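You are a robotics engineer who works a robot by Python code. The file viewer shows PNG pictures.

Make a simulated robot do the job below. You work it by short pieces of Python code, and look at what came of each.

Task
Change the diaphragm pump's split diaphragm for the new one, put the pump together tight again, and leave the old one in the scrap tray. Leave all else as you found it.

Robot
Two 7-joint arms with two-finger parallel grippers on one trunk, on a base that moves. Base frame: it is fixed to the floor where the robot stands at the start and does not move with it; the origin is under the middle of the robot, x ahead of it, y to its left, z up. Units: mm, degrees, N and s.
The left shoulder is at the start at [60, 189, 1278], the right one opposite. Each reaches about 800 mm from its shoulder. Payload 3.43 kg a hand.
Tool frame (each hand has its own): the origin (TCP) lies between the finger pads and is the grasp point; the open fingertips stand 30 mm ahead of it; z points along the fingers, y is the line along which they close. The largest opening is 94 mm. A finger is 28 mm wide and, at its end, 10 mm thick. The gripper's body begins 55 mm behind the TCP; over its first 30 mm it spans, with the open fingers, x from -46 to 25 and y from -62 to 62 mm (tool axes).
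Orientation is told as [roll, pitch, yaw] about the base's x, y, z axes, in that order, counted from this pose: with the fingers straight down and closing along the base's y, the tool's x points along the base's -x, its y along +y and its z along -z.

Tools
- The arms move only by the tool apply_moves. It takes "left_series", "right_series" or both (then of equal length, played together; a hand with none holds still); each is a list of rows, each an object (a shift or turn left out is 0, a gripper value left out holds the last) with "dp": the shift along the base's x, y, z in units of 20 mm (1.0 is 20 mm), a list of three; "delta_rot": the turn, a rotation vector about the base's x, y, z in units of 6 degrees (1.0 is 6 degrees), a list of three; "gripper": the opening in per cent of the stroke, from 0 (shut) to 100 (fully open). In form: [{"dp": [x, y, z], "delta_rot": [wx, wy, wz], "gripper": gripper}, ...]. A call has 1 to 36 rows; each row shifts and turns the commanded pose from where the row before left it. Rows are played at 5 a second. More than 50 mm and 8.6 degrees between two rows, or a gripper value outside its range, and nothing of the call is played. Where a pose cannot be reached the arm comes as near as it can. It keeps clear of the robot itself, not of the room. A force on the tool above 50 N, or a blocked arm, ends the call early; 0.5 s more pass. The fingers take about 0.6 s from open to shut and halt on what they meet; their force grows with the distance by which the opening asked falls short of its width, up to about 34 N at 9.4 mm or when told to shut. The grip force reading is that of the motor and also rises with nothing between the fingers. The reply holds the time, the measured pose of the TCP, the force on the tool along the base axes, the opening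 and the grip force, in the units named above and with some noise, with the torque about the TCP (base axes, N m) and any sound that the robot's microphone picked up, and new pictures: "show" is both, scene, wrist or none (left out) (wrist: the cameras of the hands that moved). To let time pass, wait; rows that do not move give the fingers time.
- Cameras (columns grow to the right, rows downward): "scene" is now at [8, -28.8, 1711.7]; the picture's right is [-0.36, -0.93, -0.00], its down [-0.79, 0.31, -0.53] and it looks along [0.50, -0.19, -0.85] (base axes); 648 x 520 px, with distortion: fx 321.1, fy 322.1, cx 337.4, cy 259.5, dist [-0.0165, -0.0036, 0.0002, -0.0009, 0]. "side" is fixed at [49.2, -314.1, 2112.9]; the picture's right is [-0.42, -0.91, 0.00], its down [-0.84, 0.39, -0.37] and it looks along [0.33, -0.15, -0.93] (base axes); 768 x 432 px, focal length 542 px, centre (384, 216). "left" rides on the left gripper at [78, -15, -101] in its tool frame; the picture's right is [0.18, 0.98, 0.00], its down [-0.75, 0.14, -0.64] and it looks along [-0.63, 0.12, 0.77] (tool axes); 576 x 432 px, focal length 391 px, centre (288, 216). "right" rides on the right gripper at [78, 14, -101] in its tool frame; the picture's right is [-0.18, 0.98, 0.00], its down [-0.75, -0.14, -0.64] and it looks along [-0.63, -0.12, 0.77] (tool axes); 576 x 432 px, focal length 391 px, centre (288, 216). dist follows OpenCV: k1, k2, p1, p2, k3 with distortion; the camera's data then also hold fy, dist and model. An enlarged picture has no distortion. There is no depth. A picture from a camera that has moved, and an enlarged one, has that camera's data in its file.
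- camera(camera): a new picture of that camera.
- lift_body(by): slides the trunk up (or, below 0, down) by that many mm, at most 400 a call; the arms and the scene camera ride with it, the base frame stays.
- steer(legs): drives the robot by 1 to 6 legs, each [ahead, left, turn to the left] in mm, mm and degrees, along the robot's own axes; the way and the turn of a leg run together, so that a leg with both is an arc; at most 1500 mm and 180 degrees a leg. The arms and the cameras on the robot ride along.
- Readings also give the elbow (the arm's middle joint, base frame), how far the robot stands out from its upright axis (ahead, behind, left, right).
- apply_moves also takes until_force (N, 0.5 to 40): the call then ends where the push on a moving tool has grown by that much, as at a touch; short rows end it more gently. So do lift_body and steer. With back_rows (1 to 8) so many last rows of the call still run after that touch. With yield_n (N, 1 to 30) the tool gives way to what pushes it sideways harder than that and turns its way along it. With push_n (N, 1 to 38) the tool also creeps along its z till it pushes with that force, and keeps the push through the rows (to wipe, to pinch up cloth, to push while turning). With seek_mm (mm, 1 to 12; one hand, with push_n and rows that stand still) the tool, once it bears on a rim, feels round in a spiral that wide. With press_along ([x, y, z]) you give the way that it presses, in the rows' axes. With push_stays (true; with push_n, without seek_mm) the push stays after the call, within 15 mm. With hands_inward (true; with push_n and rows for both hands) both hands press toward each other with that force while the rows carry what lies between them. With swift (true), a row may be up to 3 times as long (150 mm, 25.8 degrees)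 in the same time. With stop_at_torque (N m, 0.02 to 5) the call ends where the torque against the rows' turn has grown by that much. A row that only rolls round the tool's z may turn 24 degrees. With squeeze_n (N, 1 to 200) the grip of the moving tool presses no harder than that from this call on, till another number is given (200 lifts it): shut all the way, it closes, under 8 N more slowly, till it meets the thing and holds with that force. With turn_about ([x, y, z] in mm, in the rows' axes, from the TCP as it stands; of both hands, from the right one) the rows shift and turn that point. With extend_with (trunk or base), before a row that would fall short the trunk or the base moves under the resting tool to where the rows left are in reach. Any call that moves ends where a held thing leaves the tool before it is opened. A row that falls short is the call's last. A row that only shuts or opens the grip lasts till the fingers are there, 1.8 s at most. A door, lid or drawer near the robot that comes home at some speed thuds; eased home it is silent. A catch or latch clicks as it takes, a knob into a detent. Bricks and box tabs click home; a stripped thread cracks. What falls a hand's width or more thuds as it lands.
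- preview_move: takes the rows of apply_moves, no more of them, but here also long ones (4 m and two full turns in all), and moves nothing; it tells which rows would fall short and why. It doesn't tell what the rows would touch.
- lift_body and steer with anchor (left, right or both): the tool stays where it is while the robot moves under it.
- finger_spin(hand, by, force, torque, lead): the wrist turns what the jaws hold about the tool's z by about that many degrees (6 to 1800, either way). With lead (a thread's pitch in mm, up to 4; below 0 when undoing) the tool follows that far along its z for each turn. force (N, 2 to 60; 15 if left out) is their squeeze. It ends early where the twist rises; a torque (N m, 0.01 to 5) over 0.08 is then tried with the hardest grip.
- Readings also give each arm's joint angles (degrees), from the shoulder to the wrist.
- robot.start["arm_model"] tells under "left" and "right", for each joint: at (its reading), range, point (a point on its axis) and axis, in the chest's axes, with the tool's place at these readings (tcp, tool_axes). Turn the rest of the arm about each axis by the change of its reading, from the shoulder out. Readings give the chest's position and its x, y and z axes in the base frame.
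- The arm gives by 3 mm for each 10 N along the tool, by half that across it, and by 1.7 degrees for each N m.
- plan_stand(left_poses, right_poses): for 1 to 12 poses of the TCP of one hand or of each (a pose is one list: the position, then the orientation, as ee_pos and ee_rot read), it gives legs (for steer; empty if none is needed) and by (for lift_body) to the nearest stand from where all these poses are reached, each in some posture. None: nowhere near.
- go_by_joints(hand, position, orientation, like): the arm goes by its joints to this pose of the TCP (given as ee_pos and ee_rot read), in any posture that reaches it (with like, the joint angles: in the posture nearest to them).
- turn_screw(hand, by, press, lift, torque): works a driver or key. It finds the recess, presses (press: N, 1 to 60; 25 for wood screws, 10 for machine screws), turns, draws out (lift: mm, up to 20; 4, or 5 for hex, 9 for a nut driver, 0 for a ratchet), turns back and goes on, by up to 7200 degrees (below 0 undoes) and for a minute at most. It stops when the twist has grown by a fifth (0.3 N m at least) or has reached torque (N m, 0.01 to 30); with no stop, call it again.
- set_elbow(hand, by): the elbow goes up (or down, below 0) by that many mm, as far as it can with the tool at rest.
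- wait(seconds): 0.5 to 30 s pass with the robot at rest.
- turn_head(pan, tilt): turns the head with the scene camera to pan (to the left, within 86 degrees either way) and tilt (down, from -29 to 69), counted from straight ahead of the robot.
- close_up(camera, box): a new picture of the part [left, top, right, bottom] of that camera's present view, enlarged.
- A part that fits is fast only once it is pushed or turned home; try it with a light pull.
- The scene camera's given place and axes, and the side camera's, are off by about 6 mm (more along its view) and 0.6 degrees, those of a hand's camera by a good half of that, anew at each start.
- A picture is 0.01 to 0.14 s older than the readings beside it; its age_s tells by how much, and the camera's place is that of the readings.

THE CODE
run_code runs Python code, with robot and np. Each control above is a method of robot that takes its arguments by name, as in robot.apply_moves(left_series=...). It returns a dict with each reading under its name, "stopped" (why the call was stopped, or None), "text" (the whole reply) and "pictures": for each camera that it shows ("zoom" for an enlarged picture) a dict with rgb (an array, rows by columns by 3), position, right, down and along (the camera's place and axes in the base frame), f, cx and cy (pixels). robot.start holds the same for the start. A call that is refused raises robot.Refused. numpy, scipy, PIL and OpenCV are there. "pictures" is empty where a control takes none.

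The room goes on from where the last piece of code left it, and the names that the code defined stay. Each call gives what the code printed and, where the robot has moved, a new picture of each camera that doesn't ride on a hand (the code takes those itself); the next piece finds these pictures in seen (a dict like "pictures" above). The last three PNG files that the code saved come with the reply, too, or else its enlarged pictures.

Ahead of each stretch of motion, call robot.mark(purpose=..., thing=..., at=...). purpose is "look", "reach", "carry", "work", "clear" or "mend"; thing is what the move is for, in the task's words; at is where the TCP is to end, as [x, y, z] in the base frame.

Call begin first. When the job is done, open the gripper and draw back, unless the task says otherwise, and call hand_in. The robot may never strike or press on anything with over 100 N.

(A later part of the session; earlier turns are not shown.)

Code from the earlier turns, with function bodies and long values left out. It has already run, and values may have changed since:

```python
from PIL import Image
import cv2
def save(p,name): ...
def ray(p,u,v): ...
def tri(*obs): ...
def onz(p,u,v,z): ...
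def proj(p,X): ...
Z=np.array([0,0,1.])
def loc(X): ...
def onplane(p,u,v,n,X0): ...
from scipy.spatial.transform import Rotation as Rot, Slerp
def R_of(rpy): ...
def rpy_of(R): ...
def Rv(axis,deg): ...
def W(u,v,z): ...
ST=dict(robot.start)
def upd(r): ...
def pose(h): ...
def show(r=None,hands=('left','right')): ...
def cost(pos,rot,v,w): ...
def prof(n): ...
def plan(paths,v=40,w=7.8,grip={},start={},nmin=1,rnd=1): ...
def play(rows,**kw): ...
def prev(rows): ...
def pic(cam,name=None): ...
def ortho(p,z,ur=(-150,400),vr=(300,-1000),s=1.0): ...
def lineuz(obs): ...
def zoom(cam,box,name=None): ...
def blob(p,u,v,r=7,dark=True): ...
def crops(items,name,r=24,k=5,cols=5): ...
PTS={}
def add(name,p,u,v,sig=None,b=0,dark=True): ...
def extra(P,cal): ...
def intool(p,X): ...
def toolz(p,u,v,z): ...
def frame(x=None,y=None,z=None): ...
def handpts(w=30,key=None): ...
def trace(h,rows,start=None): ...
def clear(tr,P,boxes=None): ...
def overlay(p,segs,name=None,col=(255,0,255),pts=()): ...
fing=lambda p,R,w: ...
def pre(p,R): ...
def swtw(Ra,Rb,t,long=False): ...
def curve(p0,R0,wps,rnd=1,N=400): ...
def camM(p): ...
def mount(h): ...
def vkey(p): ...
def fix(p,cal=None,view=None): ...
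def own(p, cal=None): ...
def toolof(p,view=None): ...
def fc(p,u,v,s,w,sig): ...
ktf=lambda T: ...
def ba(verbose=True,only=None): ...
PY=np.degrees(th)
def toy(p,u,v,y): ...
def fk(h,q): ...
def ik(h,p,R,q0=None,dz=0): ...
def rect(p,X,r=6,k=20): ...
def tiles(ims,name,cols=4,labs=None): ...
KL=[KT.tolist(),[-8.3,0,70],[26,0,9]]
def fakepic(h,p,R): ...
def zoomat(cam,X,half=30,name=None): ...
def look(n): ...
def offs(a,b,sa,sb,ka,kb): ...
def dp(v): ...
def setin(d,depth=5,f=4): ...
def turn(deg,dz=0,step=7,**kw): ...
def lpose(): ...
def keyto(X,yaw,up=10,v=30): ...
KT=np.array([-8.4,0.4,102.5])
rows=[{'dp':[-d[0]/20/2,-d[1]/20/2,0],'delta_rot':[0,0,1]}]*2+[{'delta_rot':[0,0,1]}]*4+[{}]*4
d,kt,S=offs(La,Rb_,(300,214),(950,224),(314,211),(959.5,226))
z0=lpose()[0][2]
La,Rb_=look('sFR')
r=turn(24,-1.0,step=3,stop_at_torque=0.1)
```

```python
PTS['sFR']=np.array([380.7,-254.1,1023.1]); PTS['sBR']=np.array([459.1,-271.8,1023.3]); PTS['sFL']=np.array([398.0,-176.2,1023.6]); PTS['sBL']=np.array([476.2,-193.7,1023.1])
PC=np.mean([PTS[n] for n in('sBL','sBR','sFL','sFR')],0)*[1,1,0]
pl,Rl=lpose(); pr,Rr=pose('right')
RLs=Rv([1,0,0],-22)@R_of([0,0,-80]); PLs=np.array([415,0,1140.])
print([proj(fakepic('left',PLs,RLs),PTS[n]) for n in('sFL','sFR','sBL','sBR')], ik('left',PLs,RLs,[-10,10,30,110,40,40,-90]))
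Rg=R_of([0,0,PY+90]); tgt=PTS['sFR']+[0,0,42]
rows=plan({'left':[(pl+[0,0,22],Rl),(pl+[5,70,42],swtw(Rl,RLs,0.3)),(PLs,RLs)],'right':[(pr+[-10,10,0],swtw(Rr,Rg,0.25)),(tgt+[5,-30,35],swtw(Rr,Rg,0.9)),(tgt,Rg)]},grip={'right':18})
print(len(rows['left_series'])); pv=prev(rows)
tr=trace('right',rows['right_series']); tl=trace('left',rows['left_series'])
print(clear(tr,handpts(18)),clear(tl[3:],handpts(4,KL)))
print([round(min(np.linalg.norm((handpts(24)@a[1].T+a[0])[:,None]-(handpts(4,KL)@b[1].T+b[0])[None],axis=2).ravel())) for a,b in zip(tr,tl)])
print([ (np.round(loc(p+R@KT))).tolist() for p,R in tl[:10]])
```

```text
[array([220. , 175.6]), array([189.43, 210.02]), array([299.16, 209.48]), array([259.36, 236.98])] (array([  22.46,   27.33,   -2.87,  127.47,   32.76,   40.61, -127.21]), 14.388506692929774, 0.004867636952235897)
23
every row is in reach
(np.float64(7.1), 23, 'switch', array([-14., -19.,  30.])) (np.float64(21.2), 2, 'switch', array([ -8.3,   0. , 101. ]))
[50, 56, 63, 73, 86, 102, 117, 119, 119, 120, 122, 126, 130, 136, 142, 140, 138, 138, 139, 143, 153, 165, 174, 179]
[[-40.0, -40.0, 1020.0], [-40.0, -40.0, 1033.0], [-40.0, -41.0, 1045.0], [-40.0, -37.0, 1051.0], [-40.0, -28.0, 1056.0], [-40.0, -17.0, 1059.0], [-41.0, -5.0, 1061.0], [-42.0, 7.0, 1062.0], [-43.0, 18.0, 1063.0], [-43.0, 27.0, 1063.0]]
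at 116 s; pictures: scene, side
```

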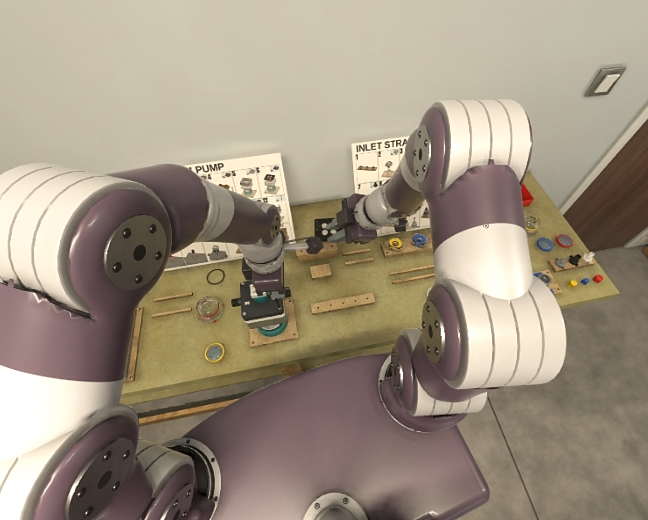

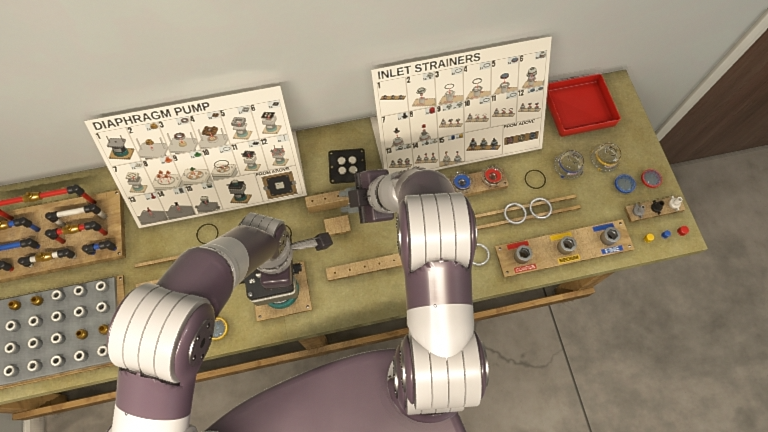

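```python
RLs=Rv([1,0,0],-24)@R_of([0,0,-52]); PLs=np.array([425,-5,1140.])
print([proj(fakepic('left',PLs,RLs),PTS[n]) for n in('sFL','sFR','sBL','sBR')], ik('left',PLs,RLs,[-10,10,30,110,40,40,-90]))
rows=plan({'left':[(pl+[0,0,22],Rl),(pl+[5,70,42],swtw(Rl,RLs,0.3)),(PLs,RLs)],'right':[(pr+[-10,10,0],swtw(Rr,Rg,0.25)),(tgt+[5,-30,35],swtw(Rr,Rg,0.9)),(tgt,Rg)]},grip={'right':18})
pv=prev(rows)
tr=trace('right',rows['right_series']); tl=trace('left',rows['left_series'])
dd=[round(min(np.linalg.norm((handpts(24)@a[1].T+a[0])[:,None]-(handpts(4,KL)@b[1].T+b[0])[None],axis=2).ravel())) for a,b in zip(tr,tl)]; print(dd)
if 'every row' in pv['text'] and min(dd)>45:
    robot.mark(purpose='reach',thing='front right cover screw',at=tgt.tolist())
    r=play(rows); show(r)
def look2(X,half=45,cams=('right','left'),extra_pts=()):
    ps=[zoomat(c,X,half) for c in cams]; t,R=toolof(pic('right'))
    ims=[overlay(p,[],pts=[X,t+R@[0,0,30]]+list(extra_pts))[:432] for p in ps]
    Image.fromarray(np.hstack(ims)).save('a.png'); print('tool',t,rpy_of(R),'X in tool',R.T@(X-t)); return ps
Ra_,La=look2(PTS['sFR'])
```

```text
[array([157.33, 114.51]), array([101.36, 134.53]), array([221.4 , 183.44]), array([164.72, 193.44])] (array([  22.14,   30.61,   -6.21,  126.97,   34.59,   42.47, -100.07]), 12.53497981365674, 0.006759745008909987)
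every row is in reach
[50, 56, 64, 75, 92, 107, 120, 123, 123, 125, 128, 132, 137, 143, 150, 154, 159, 167, 174, 178]
t 120.9 stopped: None
  left pos [424.1, -5.3, 1139.4] rot [-15.6, -18.5, -49.2] F [0.3, -0.2, -0.5] T [0.0, 0.0, 0.02] w 3.1 gf 34.0 q [22.0, 3.2, 43.3, 96.9, 30.2, 49.2, -93.5]
  right pos [381.4, -254.5, 1065.9] rot [-0.3, -0.1, 77.7] F [0.2, -0.2, -0.1] T [0.01, 0.0, 0.02] w 18.2 gf 0.1 q [-30.9, 30.1, 11.0, 119.9, -0.2, 18.8, -49.3]
tool [ 380.97 -253.76 1065.91] [-0.18 -0.05 77.69] X in tool [ 0.42  0.32 42.81]
at 121 s; pictures: scene, side, a.png
```

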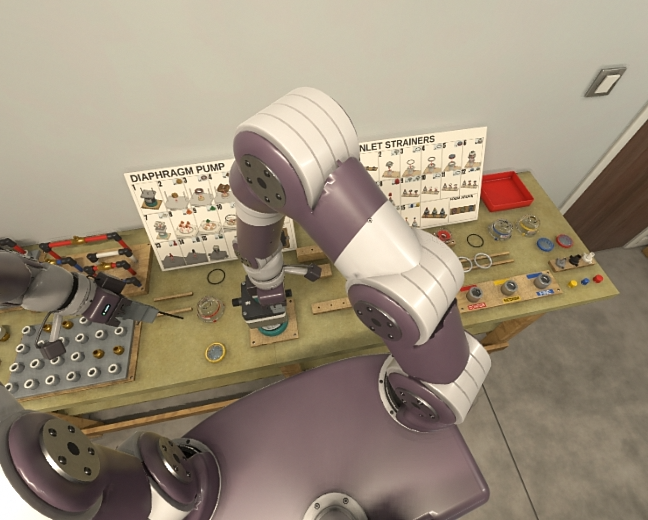

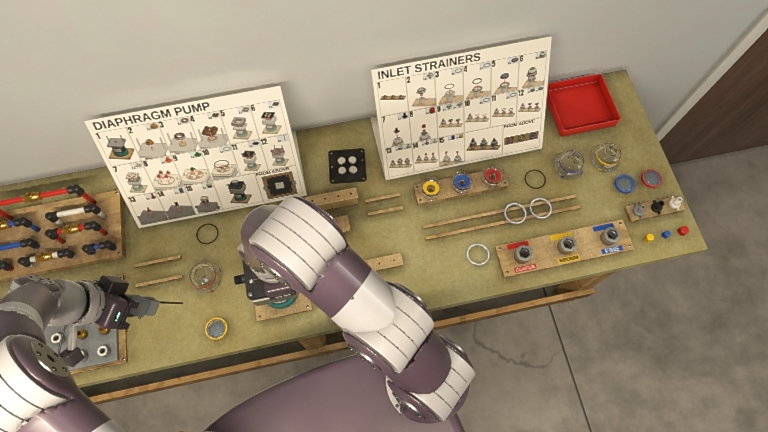

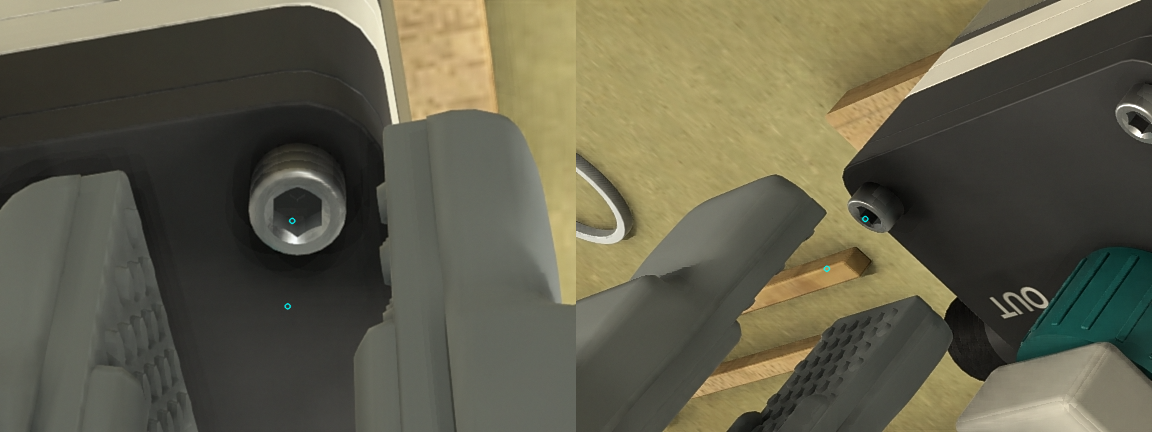

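```python
robot.mark(purpose='work',thing='front right cover screw',at=(pose('right')[0]+[0,0,-16.6]).tolist())
r=upd(robot.apply_moves(right_series=[dp([-0.5,-0.4,-6]),dp([0,0,-6]),dp([0,0,-3]),dp([0,0,-1.6])],until_force=4)); show(r,['right'])
if not r['stopped']:
    r=upd(robot.finger_spin(hand='right',by=-1800,force=15,lead=-0.8)); print(r['text'].split('head pan')[-1]); show(r,['right'])
Ra_,La=look2(PTS['sFR'])
```

```text
t 122.1 stopped: None
  right pos [380.2, -254.4, 1048.6] rot [-0.3, 0.0, 77.7] F [-0.3, 0.0, 0.4] T [-0.01, 0.01, 0.05] w 18.2 gf 0.1 q [-30.9, 32.2, 12.3, 119.2, -0.2, 16.0, -49.2]
, tilt: [-21.1, 57.7]
fingers rolled: -1000.0
strokes: 7
t 186.5 stopped: None
  right pos [380.5, -254.9, 1054.3] rot [0.6, -0.9, 179.0] F [0.7, 0.0, 0.8] T [-0.01, -0.02, 0.0] w 14.2 gf 0.0 q [-31.0, 21.1, 31.3, 106.2, -0.2, 22.4, -150.5]
tool [ 379.87 -252.19 1053.19] [  0.52  -0.82 178.82] X in tool [ 1.3   1.62 30.09]
at 187 s; pictures: scene, side, a.png
```

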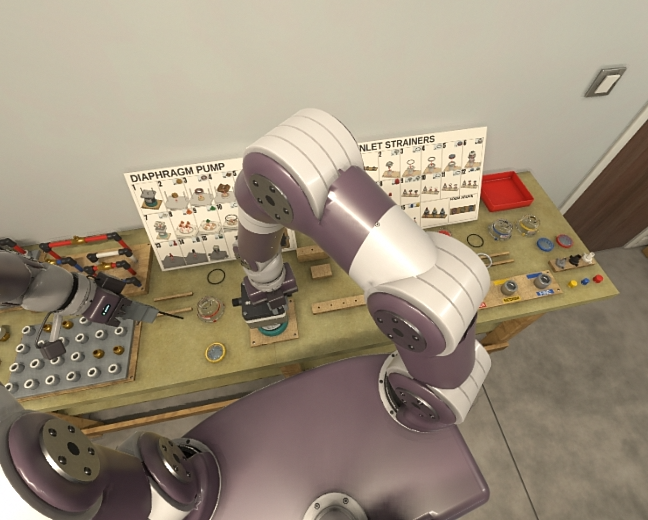

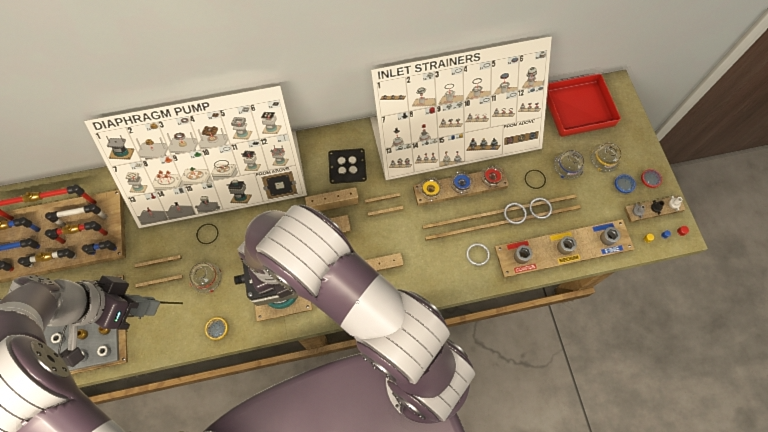

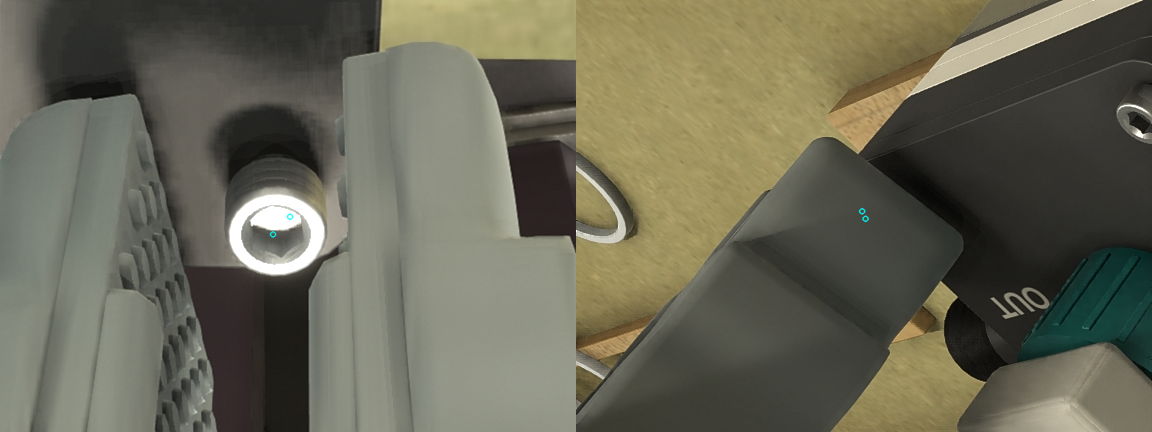

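```python
ROLL=[12]+[24]*12+[12]
def rollrows(sign,dz=0,prof_=None,dxy=(0,0)):
    pf=prof_ or ROLL; ax=-pose('right')[1][:,2]; S=sum(pf)
    return [{'delta_rot':(ax*sign*a/6).tolist(),'dp':[dxy[0]*a/S/20,dxy[1]*a/S/20,dz*a/S/20]} for a in pf]
def rollprof(deg):
    deg=abs(deg); n=int(np.ceil(deg/24))+1
    return [deg/(n-1)/2]+[deg/(n-1)]*(n-2)+[deg/(n-1)/2]
def brief(r):
    print('t',r['t'],'pos',r['right_ee_pos'],'rot',r['right_ee_rot'],'F',r.get('right_mean force',r['right_force']),'T',r['right_wrist_torque'],'w',r['right_width'],'gf',r['right_finger_force'],'q7',r['right_joint angles'][6],r['stopped'])
pr,Rr=pose('right'); Rv0=R_of([0,0,ST['right_ee_rot'][2]])
fixrow={'delta_rot':(np.degrees(Rot.from_matrix(Rv0@Rr.T).as_rotvec())/6).tolist(),'dp':[0,0.02,-2/20]}
back=[{'delta_rot':[0,0,-a/6],'dp':[0,0,-3.3*a/306/20]} for a in rollprof(306)]
robot.mark(purpose='work',thing='front right cover screw',at=[380.5,-254.5,1049])
try:
    r=upd(robot.apply_moves(right_series=[fixrow]+back,squeeze_n=200)); brief(r)
except robot.Refused as e: print('refused',e)
Ra_,La=look2(PTS['sFR'])
```

```text
t 190.0 pos [380.5, -252.7, 1049.0] rot [-0.1, 0.2, -127.1] F [1.9, 1.2, 3.4] T [-0.01, -0.09, 0.02] w 14.3 gf 0.4 q7 154.4 None
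tool [ 380.69 -252.08 1047.93] [  -0.26    0.25 -127.11] X in tool [-1.71  1.35 24.82]
at 190 s; pictures: scene, side, a.png
```

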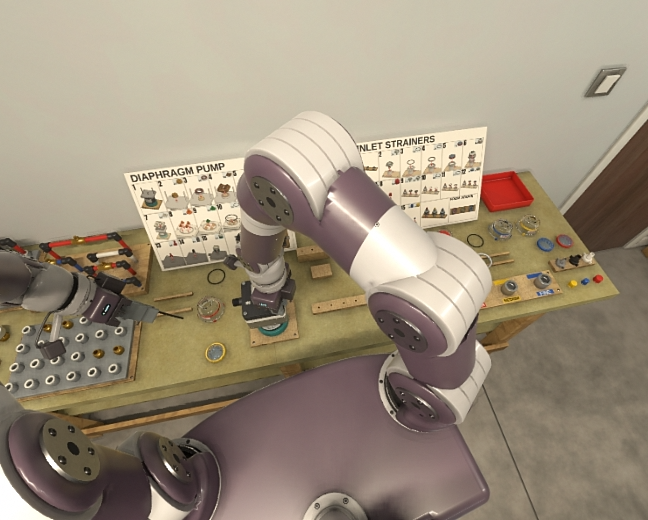

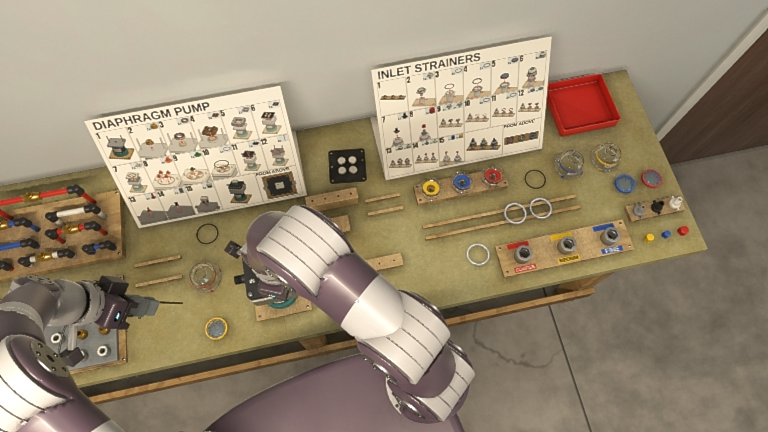

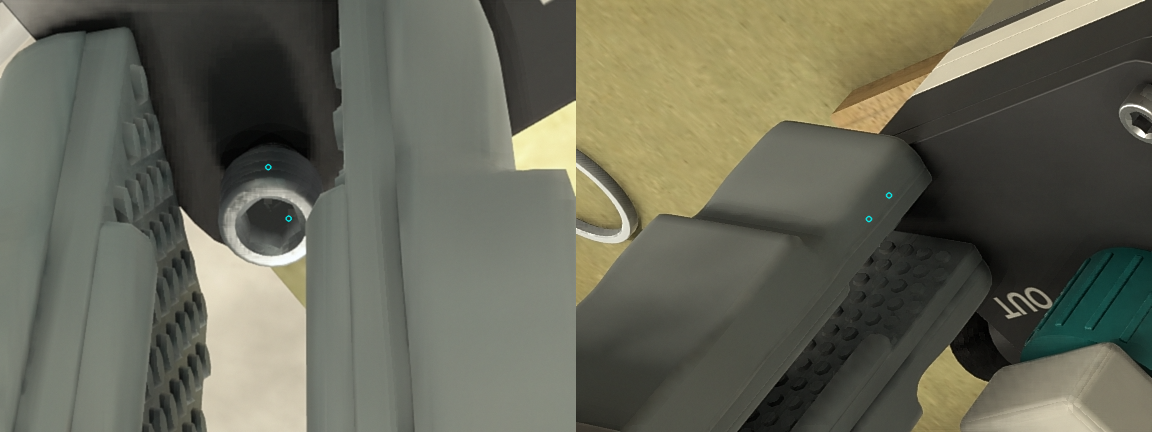

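```python
def roll(deg,dz=0,dxy=(0,0)):
    pf=rollprof(deg); S=sum(pf)
    return [{'delta_rot':[0,0,np.sign(deg)*a/6],'dp':[dxy[0]*a/S/20,dxy[1]*a/S/20,dz*a/S/20]} for a in pf]
SH={'gripper':1.5}; OP={'gripper':16}
r=upd(robot.apply_moves(right_series=[dp([0,-0.3,2.2]),SH]+roll(306,1.6)+[{},{},{}])); brief(r)
Ra_,La=look2(PTS['sFR'])
```

```text
t 194.1 pos [380.8, -254.6, 1049.8] rot [-0.2, 0.0, 179.1] F [-0.27, 0.03, -3.35] T [-0.04, 0.0, 0.0] w 6.9 gf 33.4 q7 -151.4 None
tool [ 380.46 -252.74 1049.94] [ -0.2    0.23 179.04] X in tool [ 0.16  1.45 26.84]
at 194 s; pictures: scene, side, a.png
```

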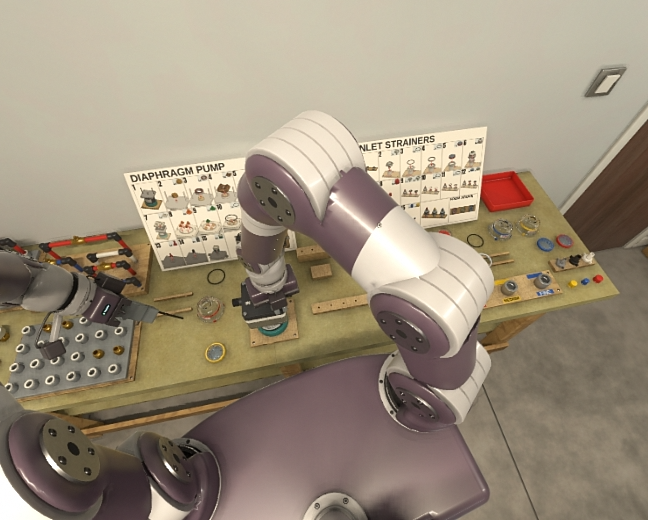

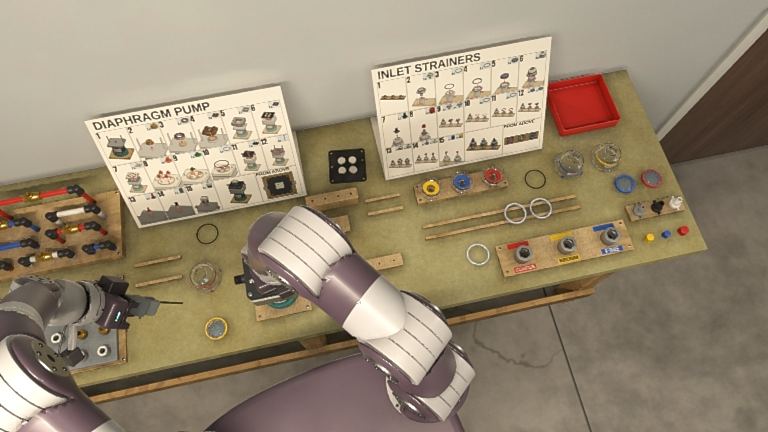

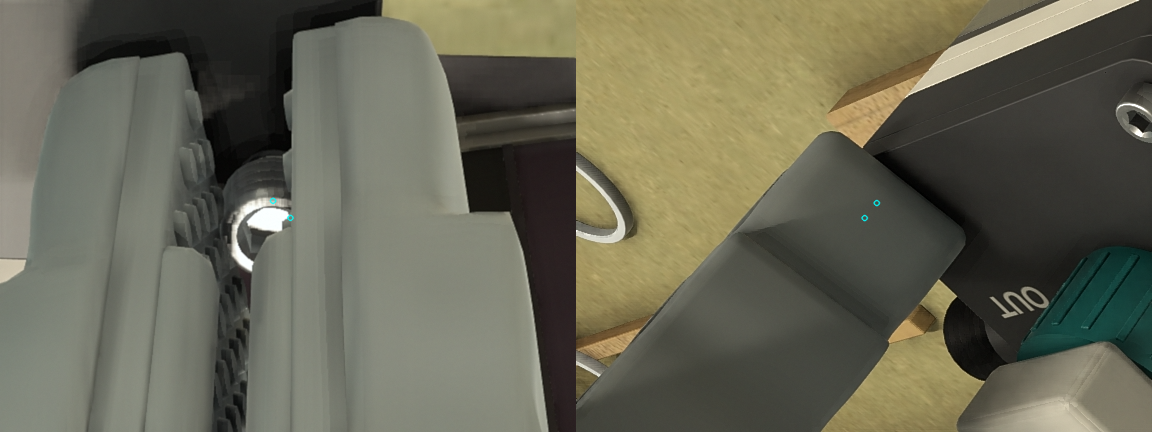

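```python
def undo(nmax,first=False,deg=306):
    ims=[]
    for i in range(nmax):
        rows=([] if (first and i==0) else [OP]+roll(-deg,-1.7)+[{}])+[SH]+roll(deg,1.7)+[{},{},{}]
        r=upd(robot.apply_moves(right_series=rows)); brief(r)
        ims.append(cv2.resize(zoom('right',[235,110,315,200])['rgb'][:,130:446],None,fx=.6,fy=.6))
        F=r['right_mean force']
        if r['stopped'] or F[2]>-1.0 or np.hypot(F[0],F[1])>8: break
    tiles(ims,'b.png',cols=6); return i+1
n=undo(8); print(n)
```

```text
t 201.8 pos [380.4, -254.8, 1052.7] rot [-0.1, -0.1, 179.2] F [0.07, -0.19, -3.78] T [0.04, -0.05, 0.0] w 6.8 gf 34.4 q7 -151.1 None
t 209.5 pos [382.0, -253.1, 1052.2] rot [-0.1, 0.3, 179.2] F [0.01, -0.19, 0.04] T [0.01, -0.01, 0.02] w 6.9 gf 34.2 q7 -151.2 None
2
at 210 s; pictures: scene, side, b.png
```

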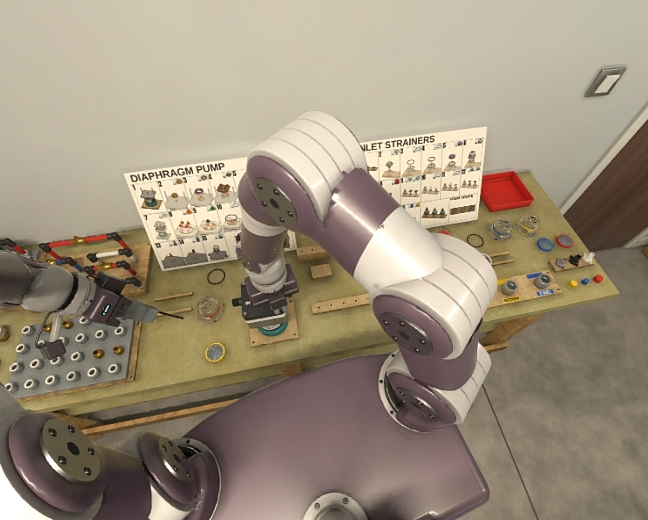

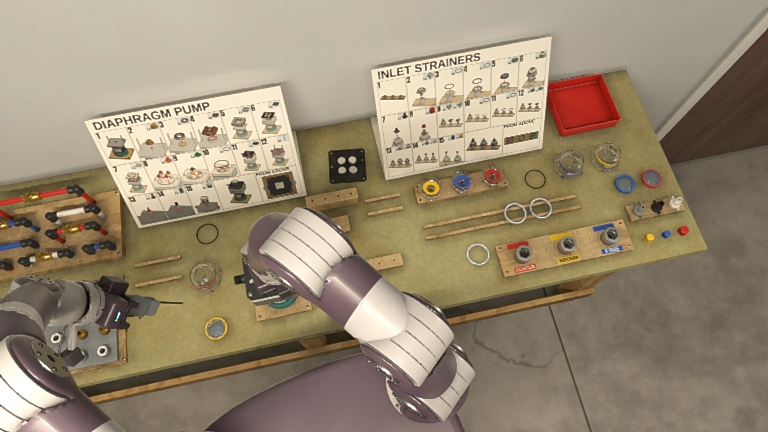

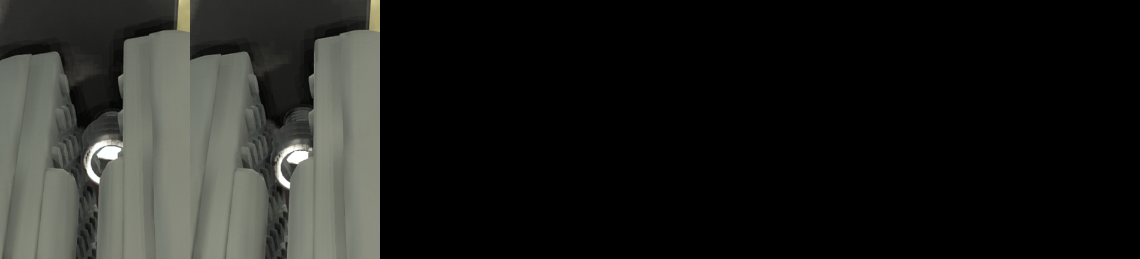

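```python
robot.mark(purpose='carry',thing='front right cover screw',at=(PTS['rack1']+[0,0,62]).tolist())
p,R=pose('right')
r=upd(robot.apply_moves(right_series=[dp([0,0,3]),dp([0,0,7])]+[dp([0,0,12])]*5+[dp([0,0,8]),dp([0,0,4])],until_force=6)); brief(r)
Ra_,La=look2(PTS['sFR']+[0,0,10],half=60)
pic('left','b.png');
```

```text
t 213.3 pos [381.0, -254.5, 1134.1] rot [-0.2, 0.3, 179.1] F [-0.2, 0.4, -0.7] T [0.0, -0.02, 0.03] w 6.9 gf 34.0 q7 -151.2 None
tool [ 379.69 -253.52 1133.28] [ -0.17   0.12 178.98] X in tool [  0.81   0.87 100.18]
at 213 s; pictures: scene, side, a.png, b.png
```

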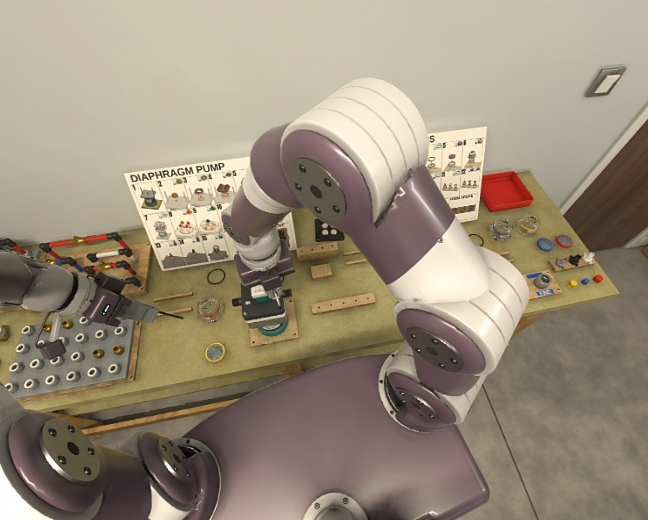

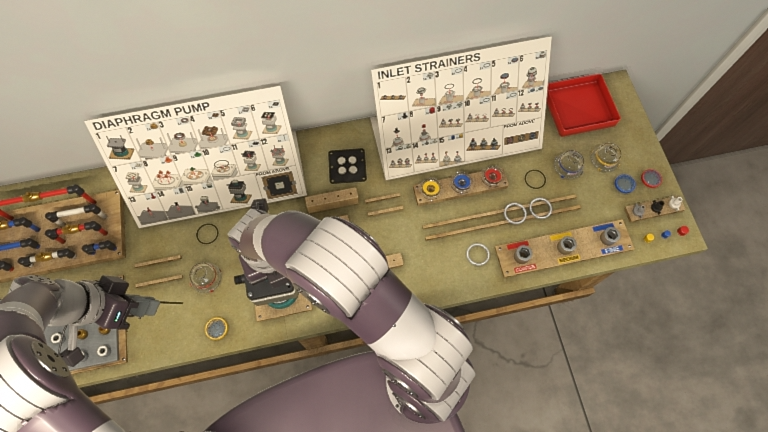

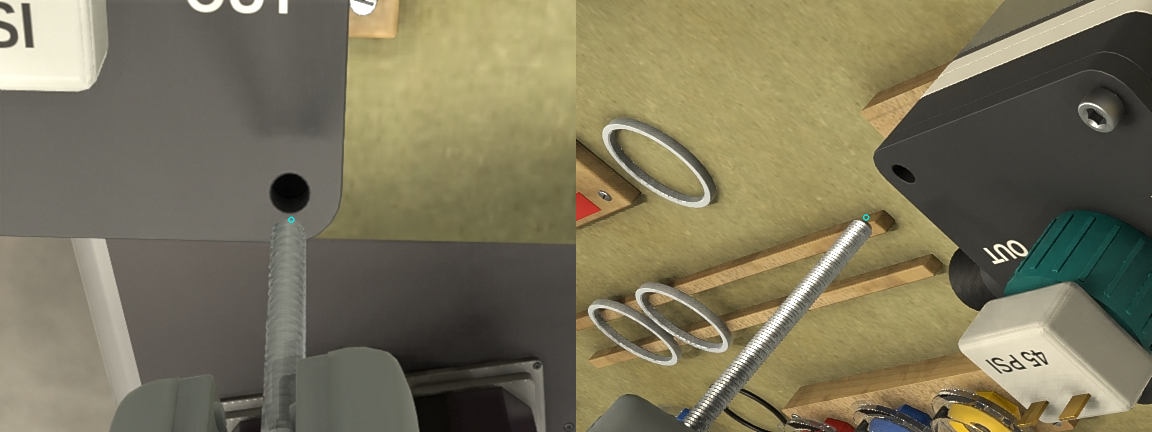

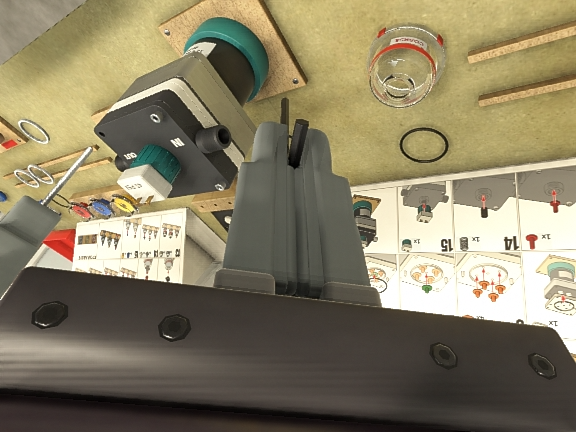

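```python
t,R=toolof(Ra_)
X,e=tri((fix(Ra_),288,236),(fix(La),861-576,227)); ST_=R.T@(X-t); print('tip in tool',ST_,e)
H,e=tri((fix(Ra_),290,193),(fix(La),903-576,173)); print('hole',H,e)
def rpose():
    t,R=toolof(pic('right')); p,R2=pose('right'); return (t+p)/2,Rot.from_matrix([R,R2]).mean().as_matrix()
p,R=rpose(); Rr_=R_of([0,0,PY+45]); tgt=PTS['rack4']+[0,0,6]-Rr_@ST_
rows=plan({'right':[(p+[25,-55,4],swtw(R,Rr_,0.2)),(tgt+[-25,25,65],swtw(R,Rr_,0.85)),(tgt+[0,0,20],Rr_),(tgt,Rr_)]},start={'right':(p,R)})
pv=prev(rows); tr=trace('right',rows['right_series'])
print(len(tr),[np.round(loc(a+b@ST_)).astype(int).tolist() for a,b in tr])
if 'every row' in pv['text']:
    r=play(rows); brief(r)
    Ra_,La=look2(PTS['rack4'],half=36,extra_pts=[toolof(pic('right'))[0]+toolof(pic('right'))[1]@ST_])
    Sa=zoomat('scene',PTS['rack4'],30,'b.png')
```

```text
tip in tool [ 0.67  0.16 96.66] [0.8, 0.8]
hole [ 379.94 -253.32 1018.26] [0.9, 0.9]
every row is in reach
23 [[-39, -40, 1037], [-36, -44, 1038], [-30, -53, 1040], [-21, -66, 1041], [-12, -78, 1041], [-1, -90, 1041], [10, -100, 1041], [22, -109, 1038], [35, -118, 1035], [49, -127, 1030], [63, -135, 1025], [78, -143, 1018], [93, -151, 1011], [107, -158, 1003], [122, -165, 994], [136, -172, 985], [149, -179, 976], [161, -186, 966], [173, -193, 956], [186, -201, 944], [196, -208, 927], [197, -208, 908], [197, -208, 896]]
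t 218.1 pos [575.8, -468.9, 992.2] rot [-0.2, 0.1, 32.6] F [0.6, -1.0, -0.9] T [-0.04, -0.02, -0.02] w 6.9 gf 33.9 q7 -39.1 None
tool [ 576.72 -468.08  991.69] [-0.18  0.11 32.45] X in tool [  1.65  -0.17 102.6 ]
at 218 s; pictures: scene, side, a.png, b.png
```

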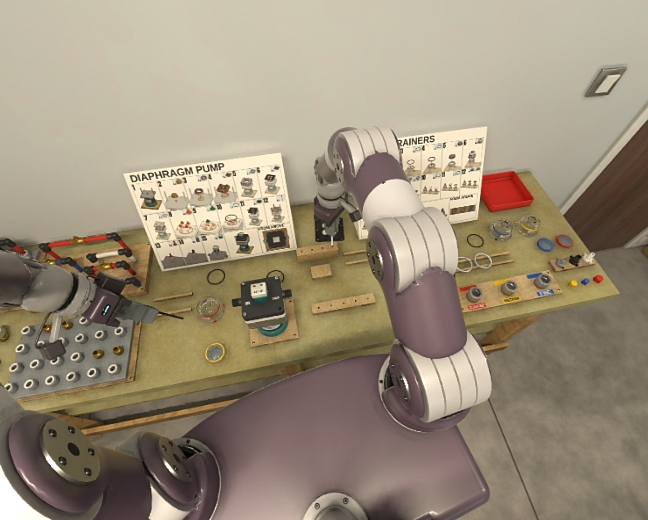

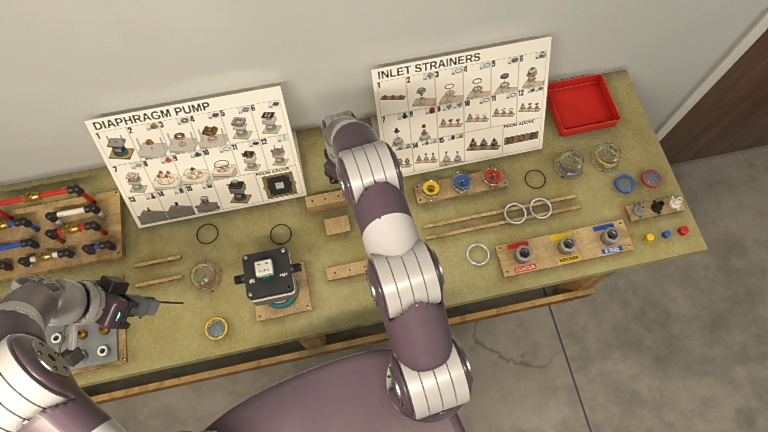

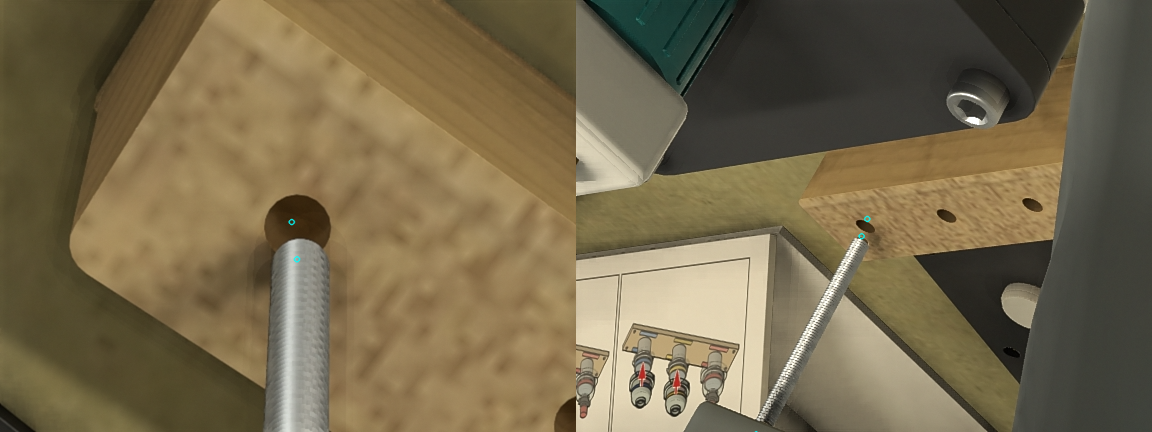

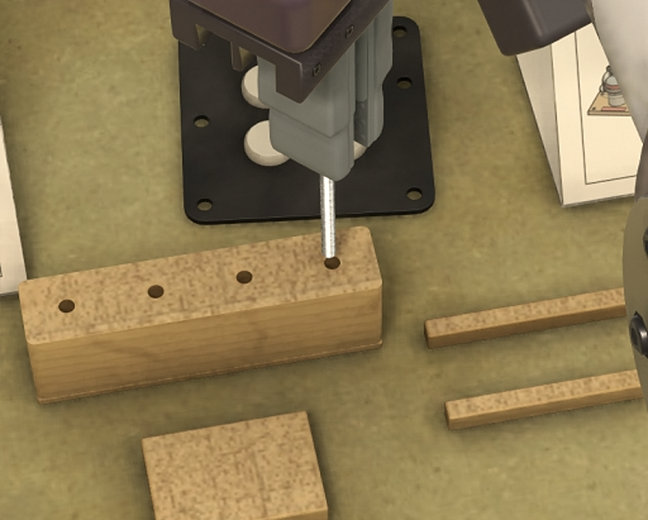

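```python
def offs3(obs):
    Hh,e1=tri(*[(fix(p),*h) for p,h,k in obs]); K,e2=tri(*[(fix(p),*k) for p,h,k in obs]); t,R=toolof(obs[0][0])
    print('hole',Hh,e1,'tip',K,e2,'tip-hole',K-Hh,'tip in tool',R.T@(K-t)); return K-Hh,Hh
d,H4=offs3([(Ra_,(297.5,226),(301,264)),(La,(289,226),(284.5,241)),(Sa,(332,263),(329.5,256))])
d2,_=offs3([(Ra_,(297.5,226),(301,264)),(La,(289,226),(284.5,241))])
for n,q in [('rack1',(66.5,306)),('rack2',(155.5,292)),('rack3',(244,277))]: print(n,onz(fix(Sa),*q,H4[2])-onz(fix(Sa),332,263,H4[2])+H4)
```

```text
hole [ 574.97 -469.17  891.11] [0.1, 1.0, 1.0] tip [ 575.61 -468.38  896.02] [0.4, 1.2, 1.5] tip-hole [0.65 0.79 4.91] tip in tool [ 0.9   0.64 95.67]
hole [ 575.3  -469.05  891.52] [0.6, 0.6] tip [ 576.15 -468.29  896.65] [0.4, 0.4] tip-hole [0.85 0.76 5.13] tip in tool [ 0.4   0.43 95.05]
rack1 [ 595.94 -375.78  891.11]
rack2 [ 588.79 -406.8   891.11]
rack3 [ 582.07 -438.04  891.11]
at 218 s; pictures: none, as the robot has not moved
```

```python
PTS['rack4']=np.array([575.0,-469.1,891.2]);PTS['rack3']=np.array([582.0,-438.0,891.2]);PTS['rack2']=np.array([588.9,-406.8,891.2]);PTS['rack1']=np.array([595.9,-375.6,891.2])
def sink(d,depth,f=3):
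    z0=rpose()[0][2]; n=int(np.ceil((depth-3)/5))
    rows=[dp([-d[0]*0.8,-d[1]*0.8,-(d[2]-2)*0.6]),dp([-d[0]*0.2,-d[1]*0.2,-(d[2]-2)*0.4]),dp([0,0,-1]),dp([0,0,-1.5]),dp([0,0,-2.5])]+[dp([0,0,-(depth-3)/n])]*n
    r=upd(robot.apply_moves(right_series=rows,until_force=f)); brief(r); s=z0-rpose()[0][2]-d[2]; print('tip below top',s); return r,s
r,s=sink([0.75,0.78,5],43)
Ra_=zoomat('right',PTS['rack4'],70,'a.png'); Sa=zoomat('scene',PTS['rack4'],30,'b.png')
```

```text
t 221.3 pos [576.0, -470.7, 950.7] rot [-0.1, 0.2, 32.6] F [-0.6, 0.8, 0.1] T [0.02, -0.05, 0.0] w 6.9 gf 33.2 q7 -39.4 stopped in row 13 (right hand): the force on the tool changed by as much as was asked; the commanded pose now lies on the row's line, as far along as the tool got
tip below top 36.3570700101659
at 221 s; pictures: scene, side, a.png, b.png
```

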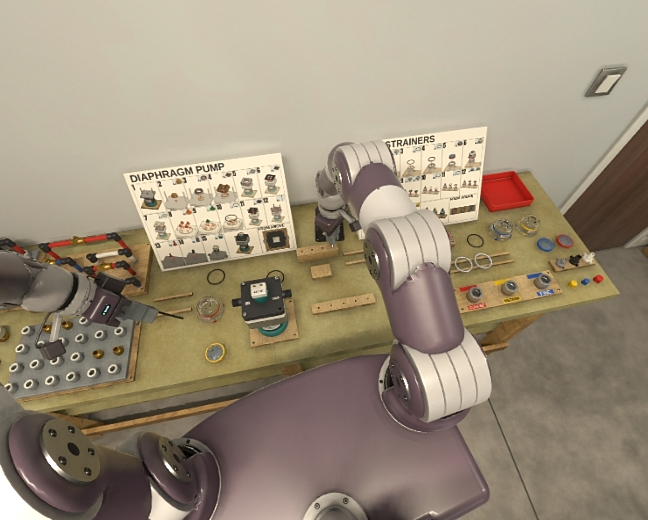

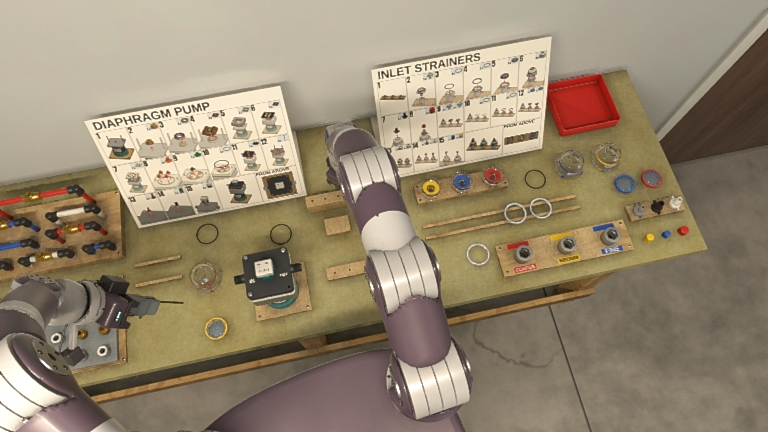

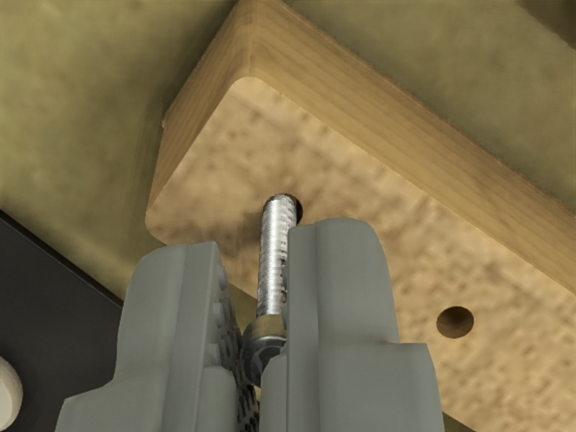

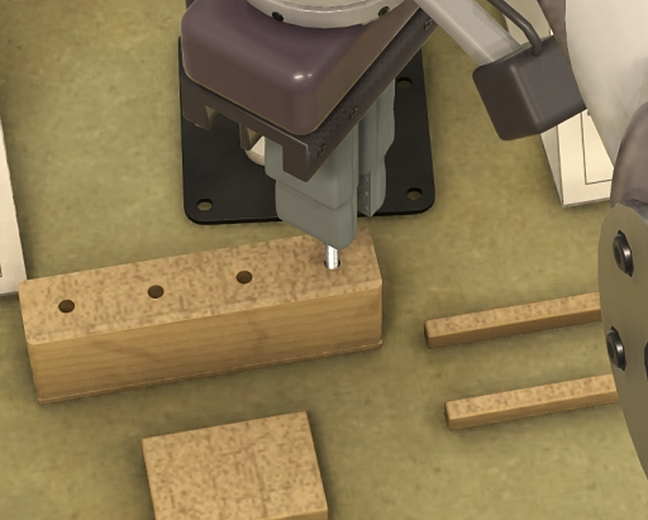

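```python
def yawfor(X,q7):
    S=np.array(ST['chest position'])+np.array(ST['chest axes']).T@[59.6,-186.8,0]
    return np.degrees(np.arctan2(X[1]-S[1],X[0]-S[0]))-q7
def yawpath(p,R,X,yaw1,mids,hand='right'):
    # waypoints with the yaw running linearly (no wrap)
    y0=rpy_of(R)[2]; S=yawfor(p,ST['right_joint angles'][6]); y0+=360*round((S-y0)/360)
    return [(np.array(q,float),R_of([0,0,y0+(yaw1-y0)*s])) for s,q in mids+[(1,X)]]
def rack2screw(n,lab):
    p,R=rpose(); X=PTS[n].copy(); X[2]=1064; yaw=yawfor(X,155); far=n in('sFL','sBL')
    mids=[(0.02,p+[0,0,30]),(0.3,p+(X-p)*[.2,.2,0]+[0,0,1075-p[2]]),(0.6,p+(X-p)*[.55,.55,0]+[0,0,(1115 if far else 1095)-p[2]]),(0.93,X+(p-X)*[.03,.03,0]+[0,0,48 if far else 25])]
    rows=plan({'right':yawpath(p,R,X,yaw,mids)},start={'right':(p,R)},w=8.3)
    pv=prev(rows); tr=trace('right',rows['right_series'],(p,R)); c=clear(tr[:-3],handpts(16)); print(len(tr),c)
    if 'every row' not in pv['text'] or c[0]<8: return None
    robot.mark(purpose='clear',thing='cover screw in the rack',at=(p+[0,0,30]).tolist())
    upd(robot.apply_moves(right_series=[{'gripper':17}]))
    robot.mark(purpose='reach',thing=lab,at=(X-[0,0,13.5]).tolist())
    r=play(rows); brief(r); return look2(PTS[n])
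Ra_,La=rack2screw('sBR','back right cover screw')
```

```text
every row is in reach
24 (np.float64(18.9), 20, 'switch', array([ 14., -18.,  30.]))
t 226.9 pos [459.7, -272.0, 1064.2] rot [0.0, -0.1, -134.8] F [0.2, -0.1, -0.3] T [-0.02, 0.01, 0.01] w 15.7 gf 0.0 q7 155.7 None
tool [ 457.91 -269.36 1063.07] [  -0.05   -0.19 -134.83] X in tool [-0.76  2.6  39.77]
at 227 s; pictures: scene, side, a.png
```

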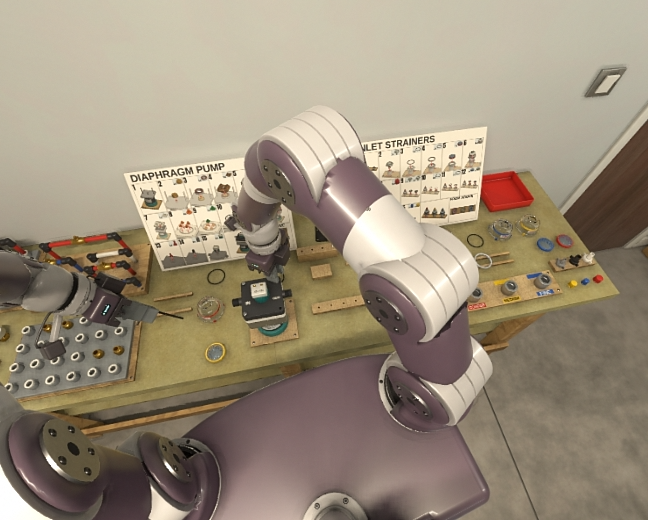

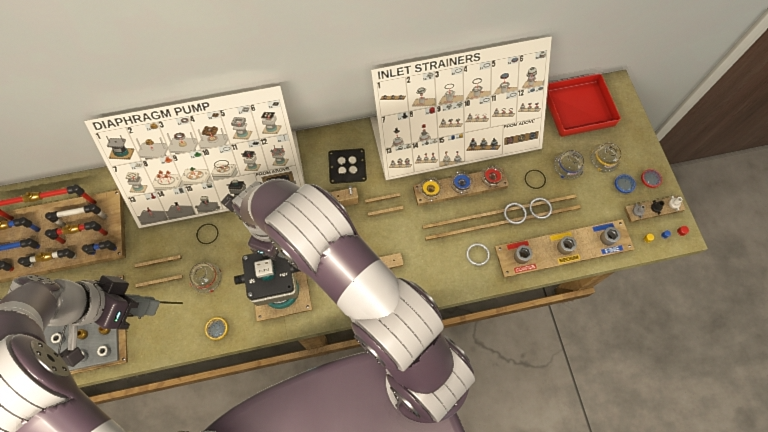

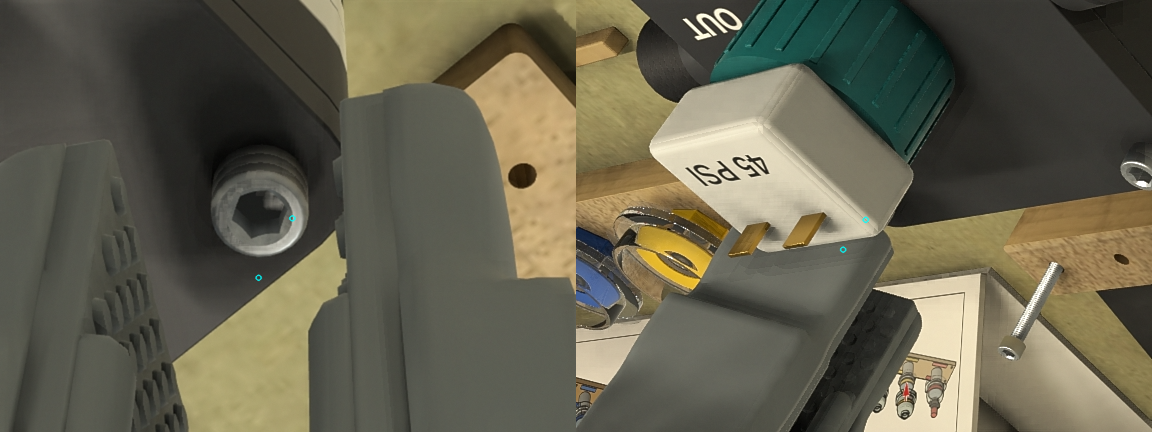

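```python
def inown(p,u,v,z): return onplane(own(p),u,v,Z,[0,0,z])
def grip_and_undo(n,uv,lab):
    p,R=pose('right'); x=inown(Ra_,*uv,p[2]-PTS[n][2]-0.3); print('head in tool',x); e=R@[x[0],x[1],0]; dz=p[2]-1050.6
    robot.mark(purpose='work',thing=lab,at=(p+e-[0,0,dz]).tolist())
    r=upd(robot.apply_moves(right_series=[dp([e[0],e[1],-dz*.35]),dp([0,0,-dz*.35]),dp([0,0,-dz*.2]),dp([0,0,-dz*.1])],until_force=4)); brief(r)
    if r['stopped']: return
    return undo(8,first=True)
print(grip_and_undo('sBR',(259,214),'back right cover screw'))
```

```text
head in tool [-0.39 -0.14 40.6 ]
t 228.1 pos [458.0, -272.5, 1049.2] rot [0.2, -0.2, -134.7] F [-0.4, 0.6, 0.6] T [-0.03, 0.03, -0.01] w 15.7 gf 0.2 q7 155.5 None
t 232.1 pos [457.8, -271.7, 1050.3] rot [0.3, -0.3, 171.5] F [-1.18, 2.64, -0.21] T [0.03, 0.05, 0.0] w 7.0 gf 33.9 q7 -150.8 None
1
at 232 s; pictures: scene, side, b.png
```

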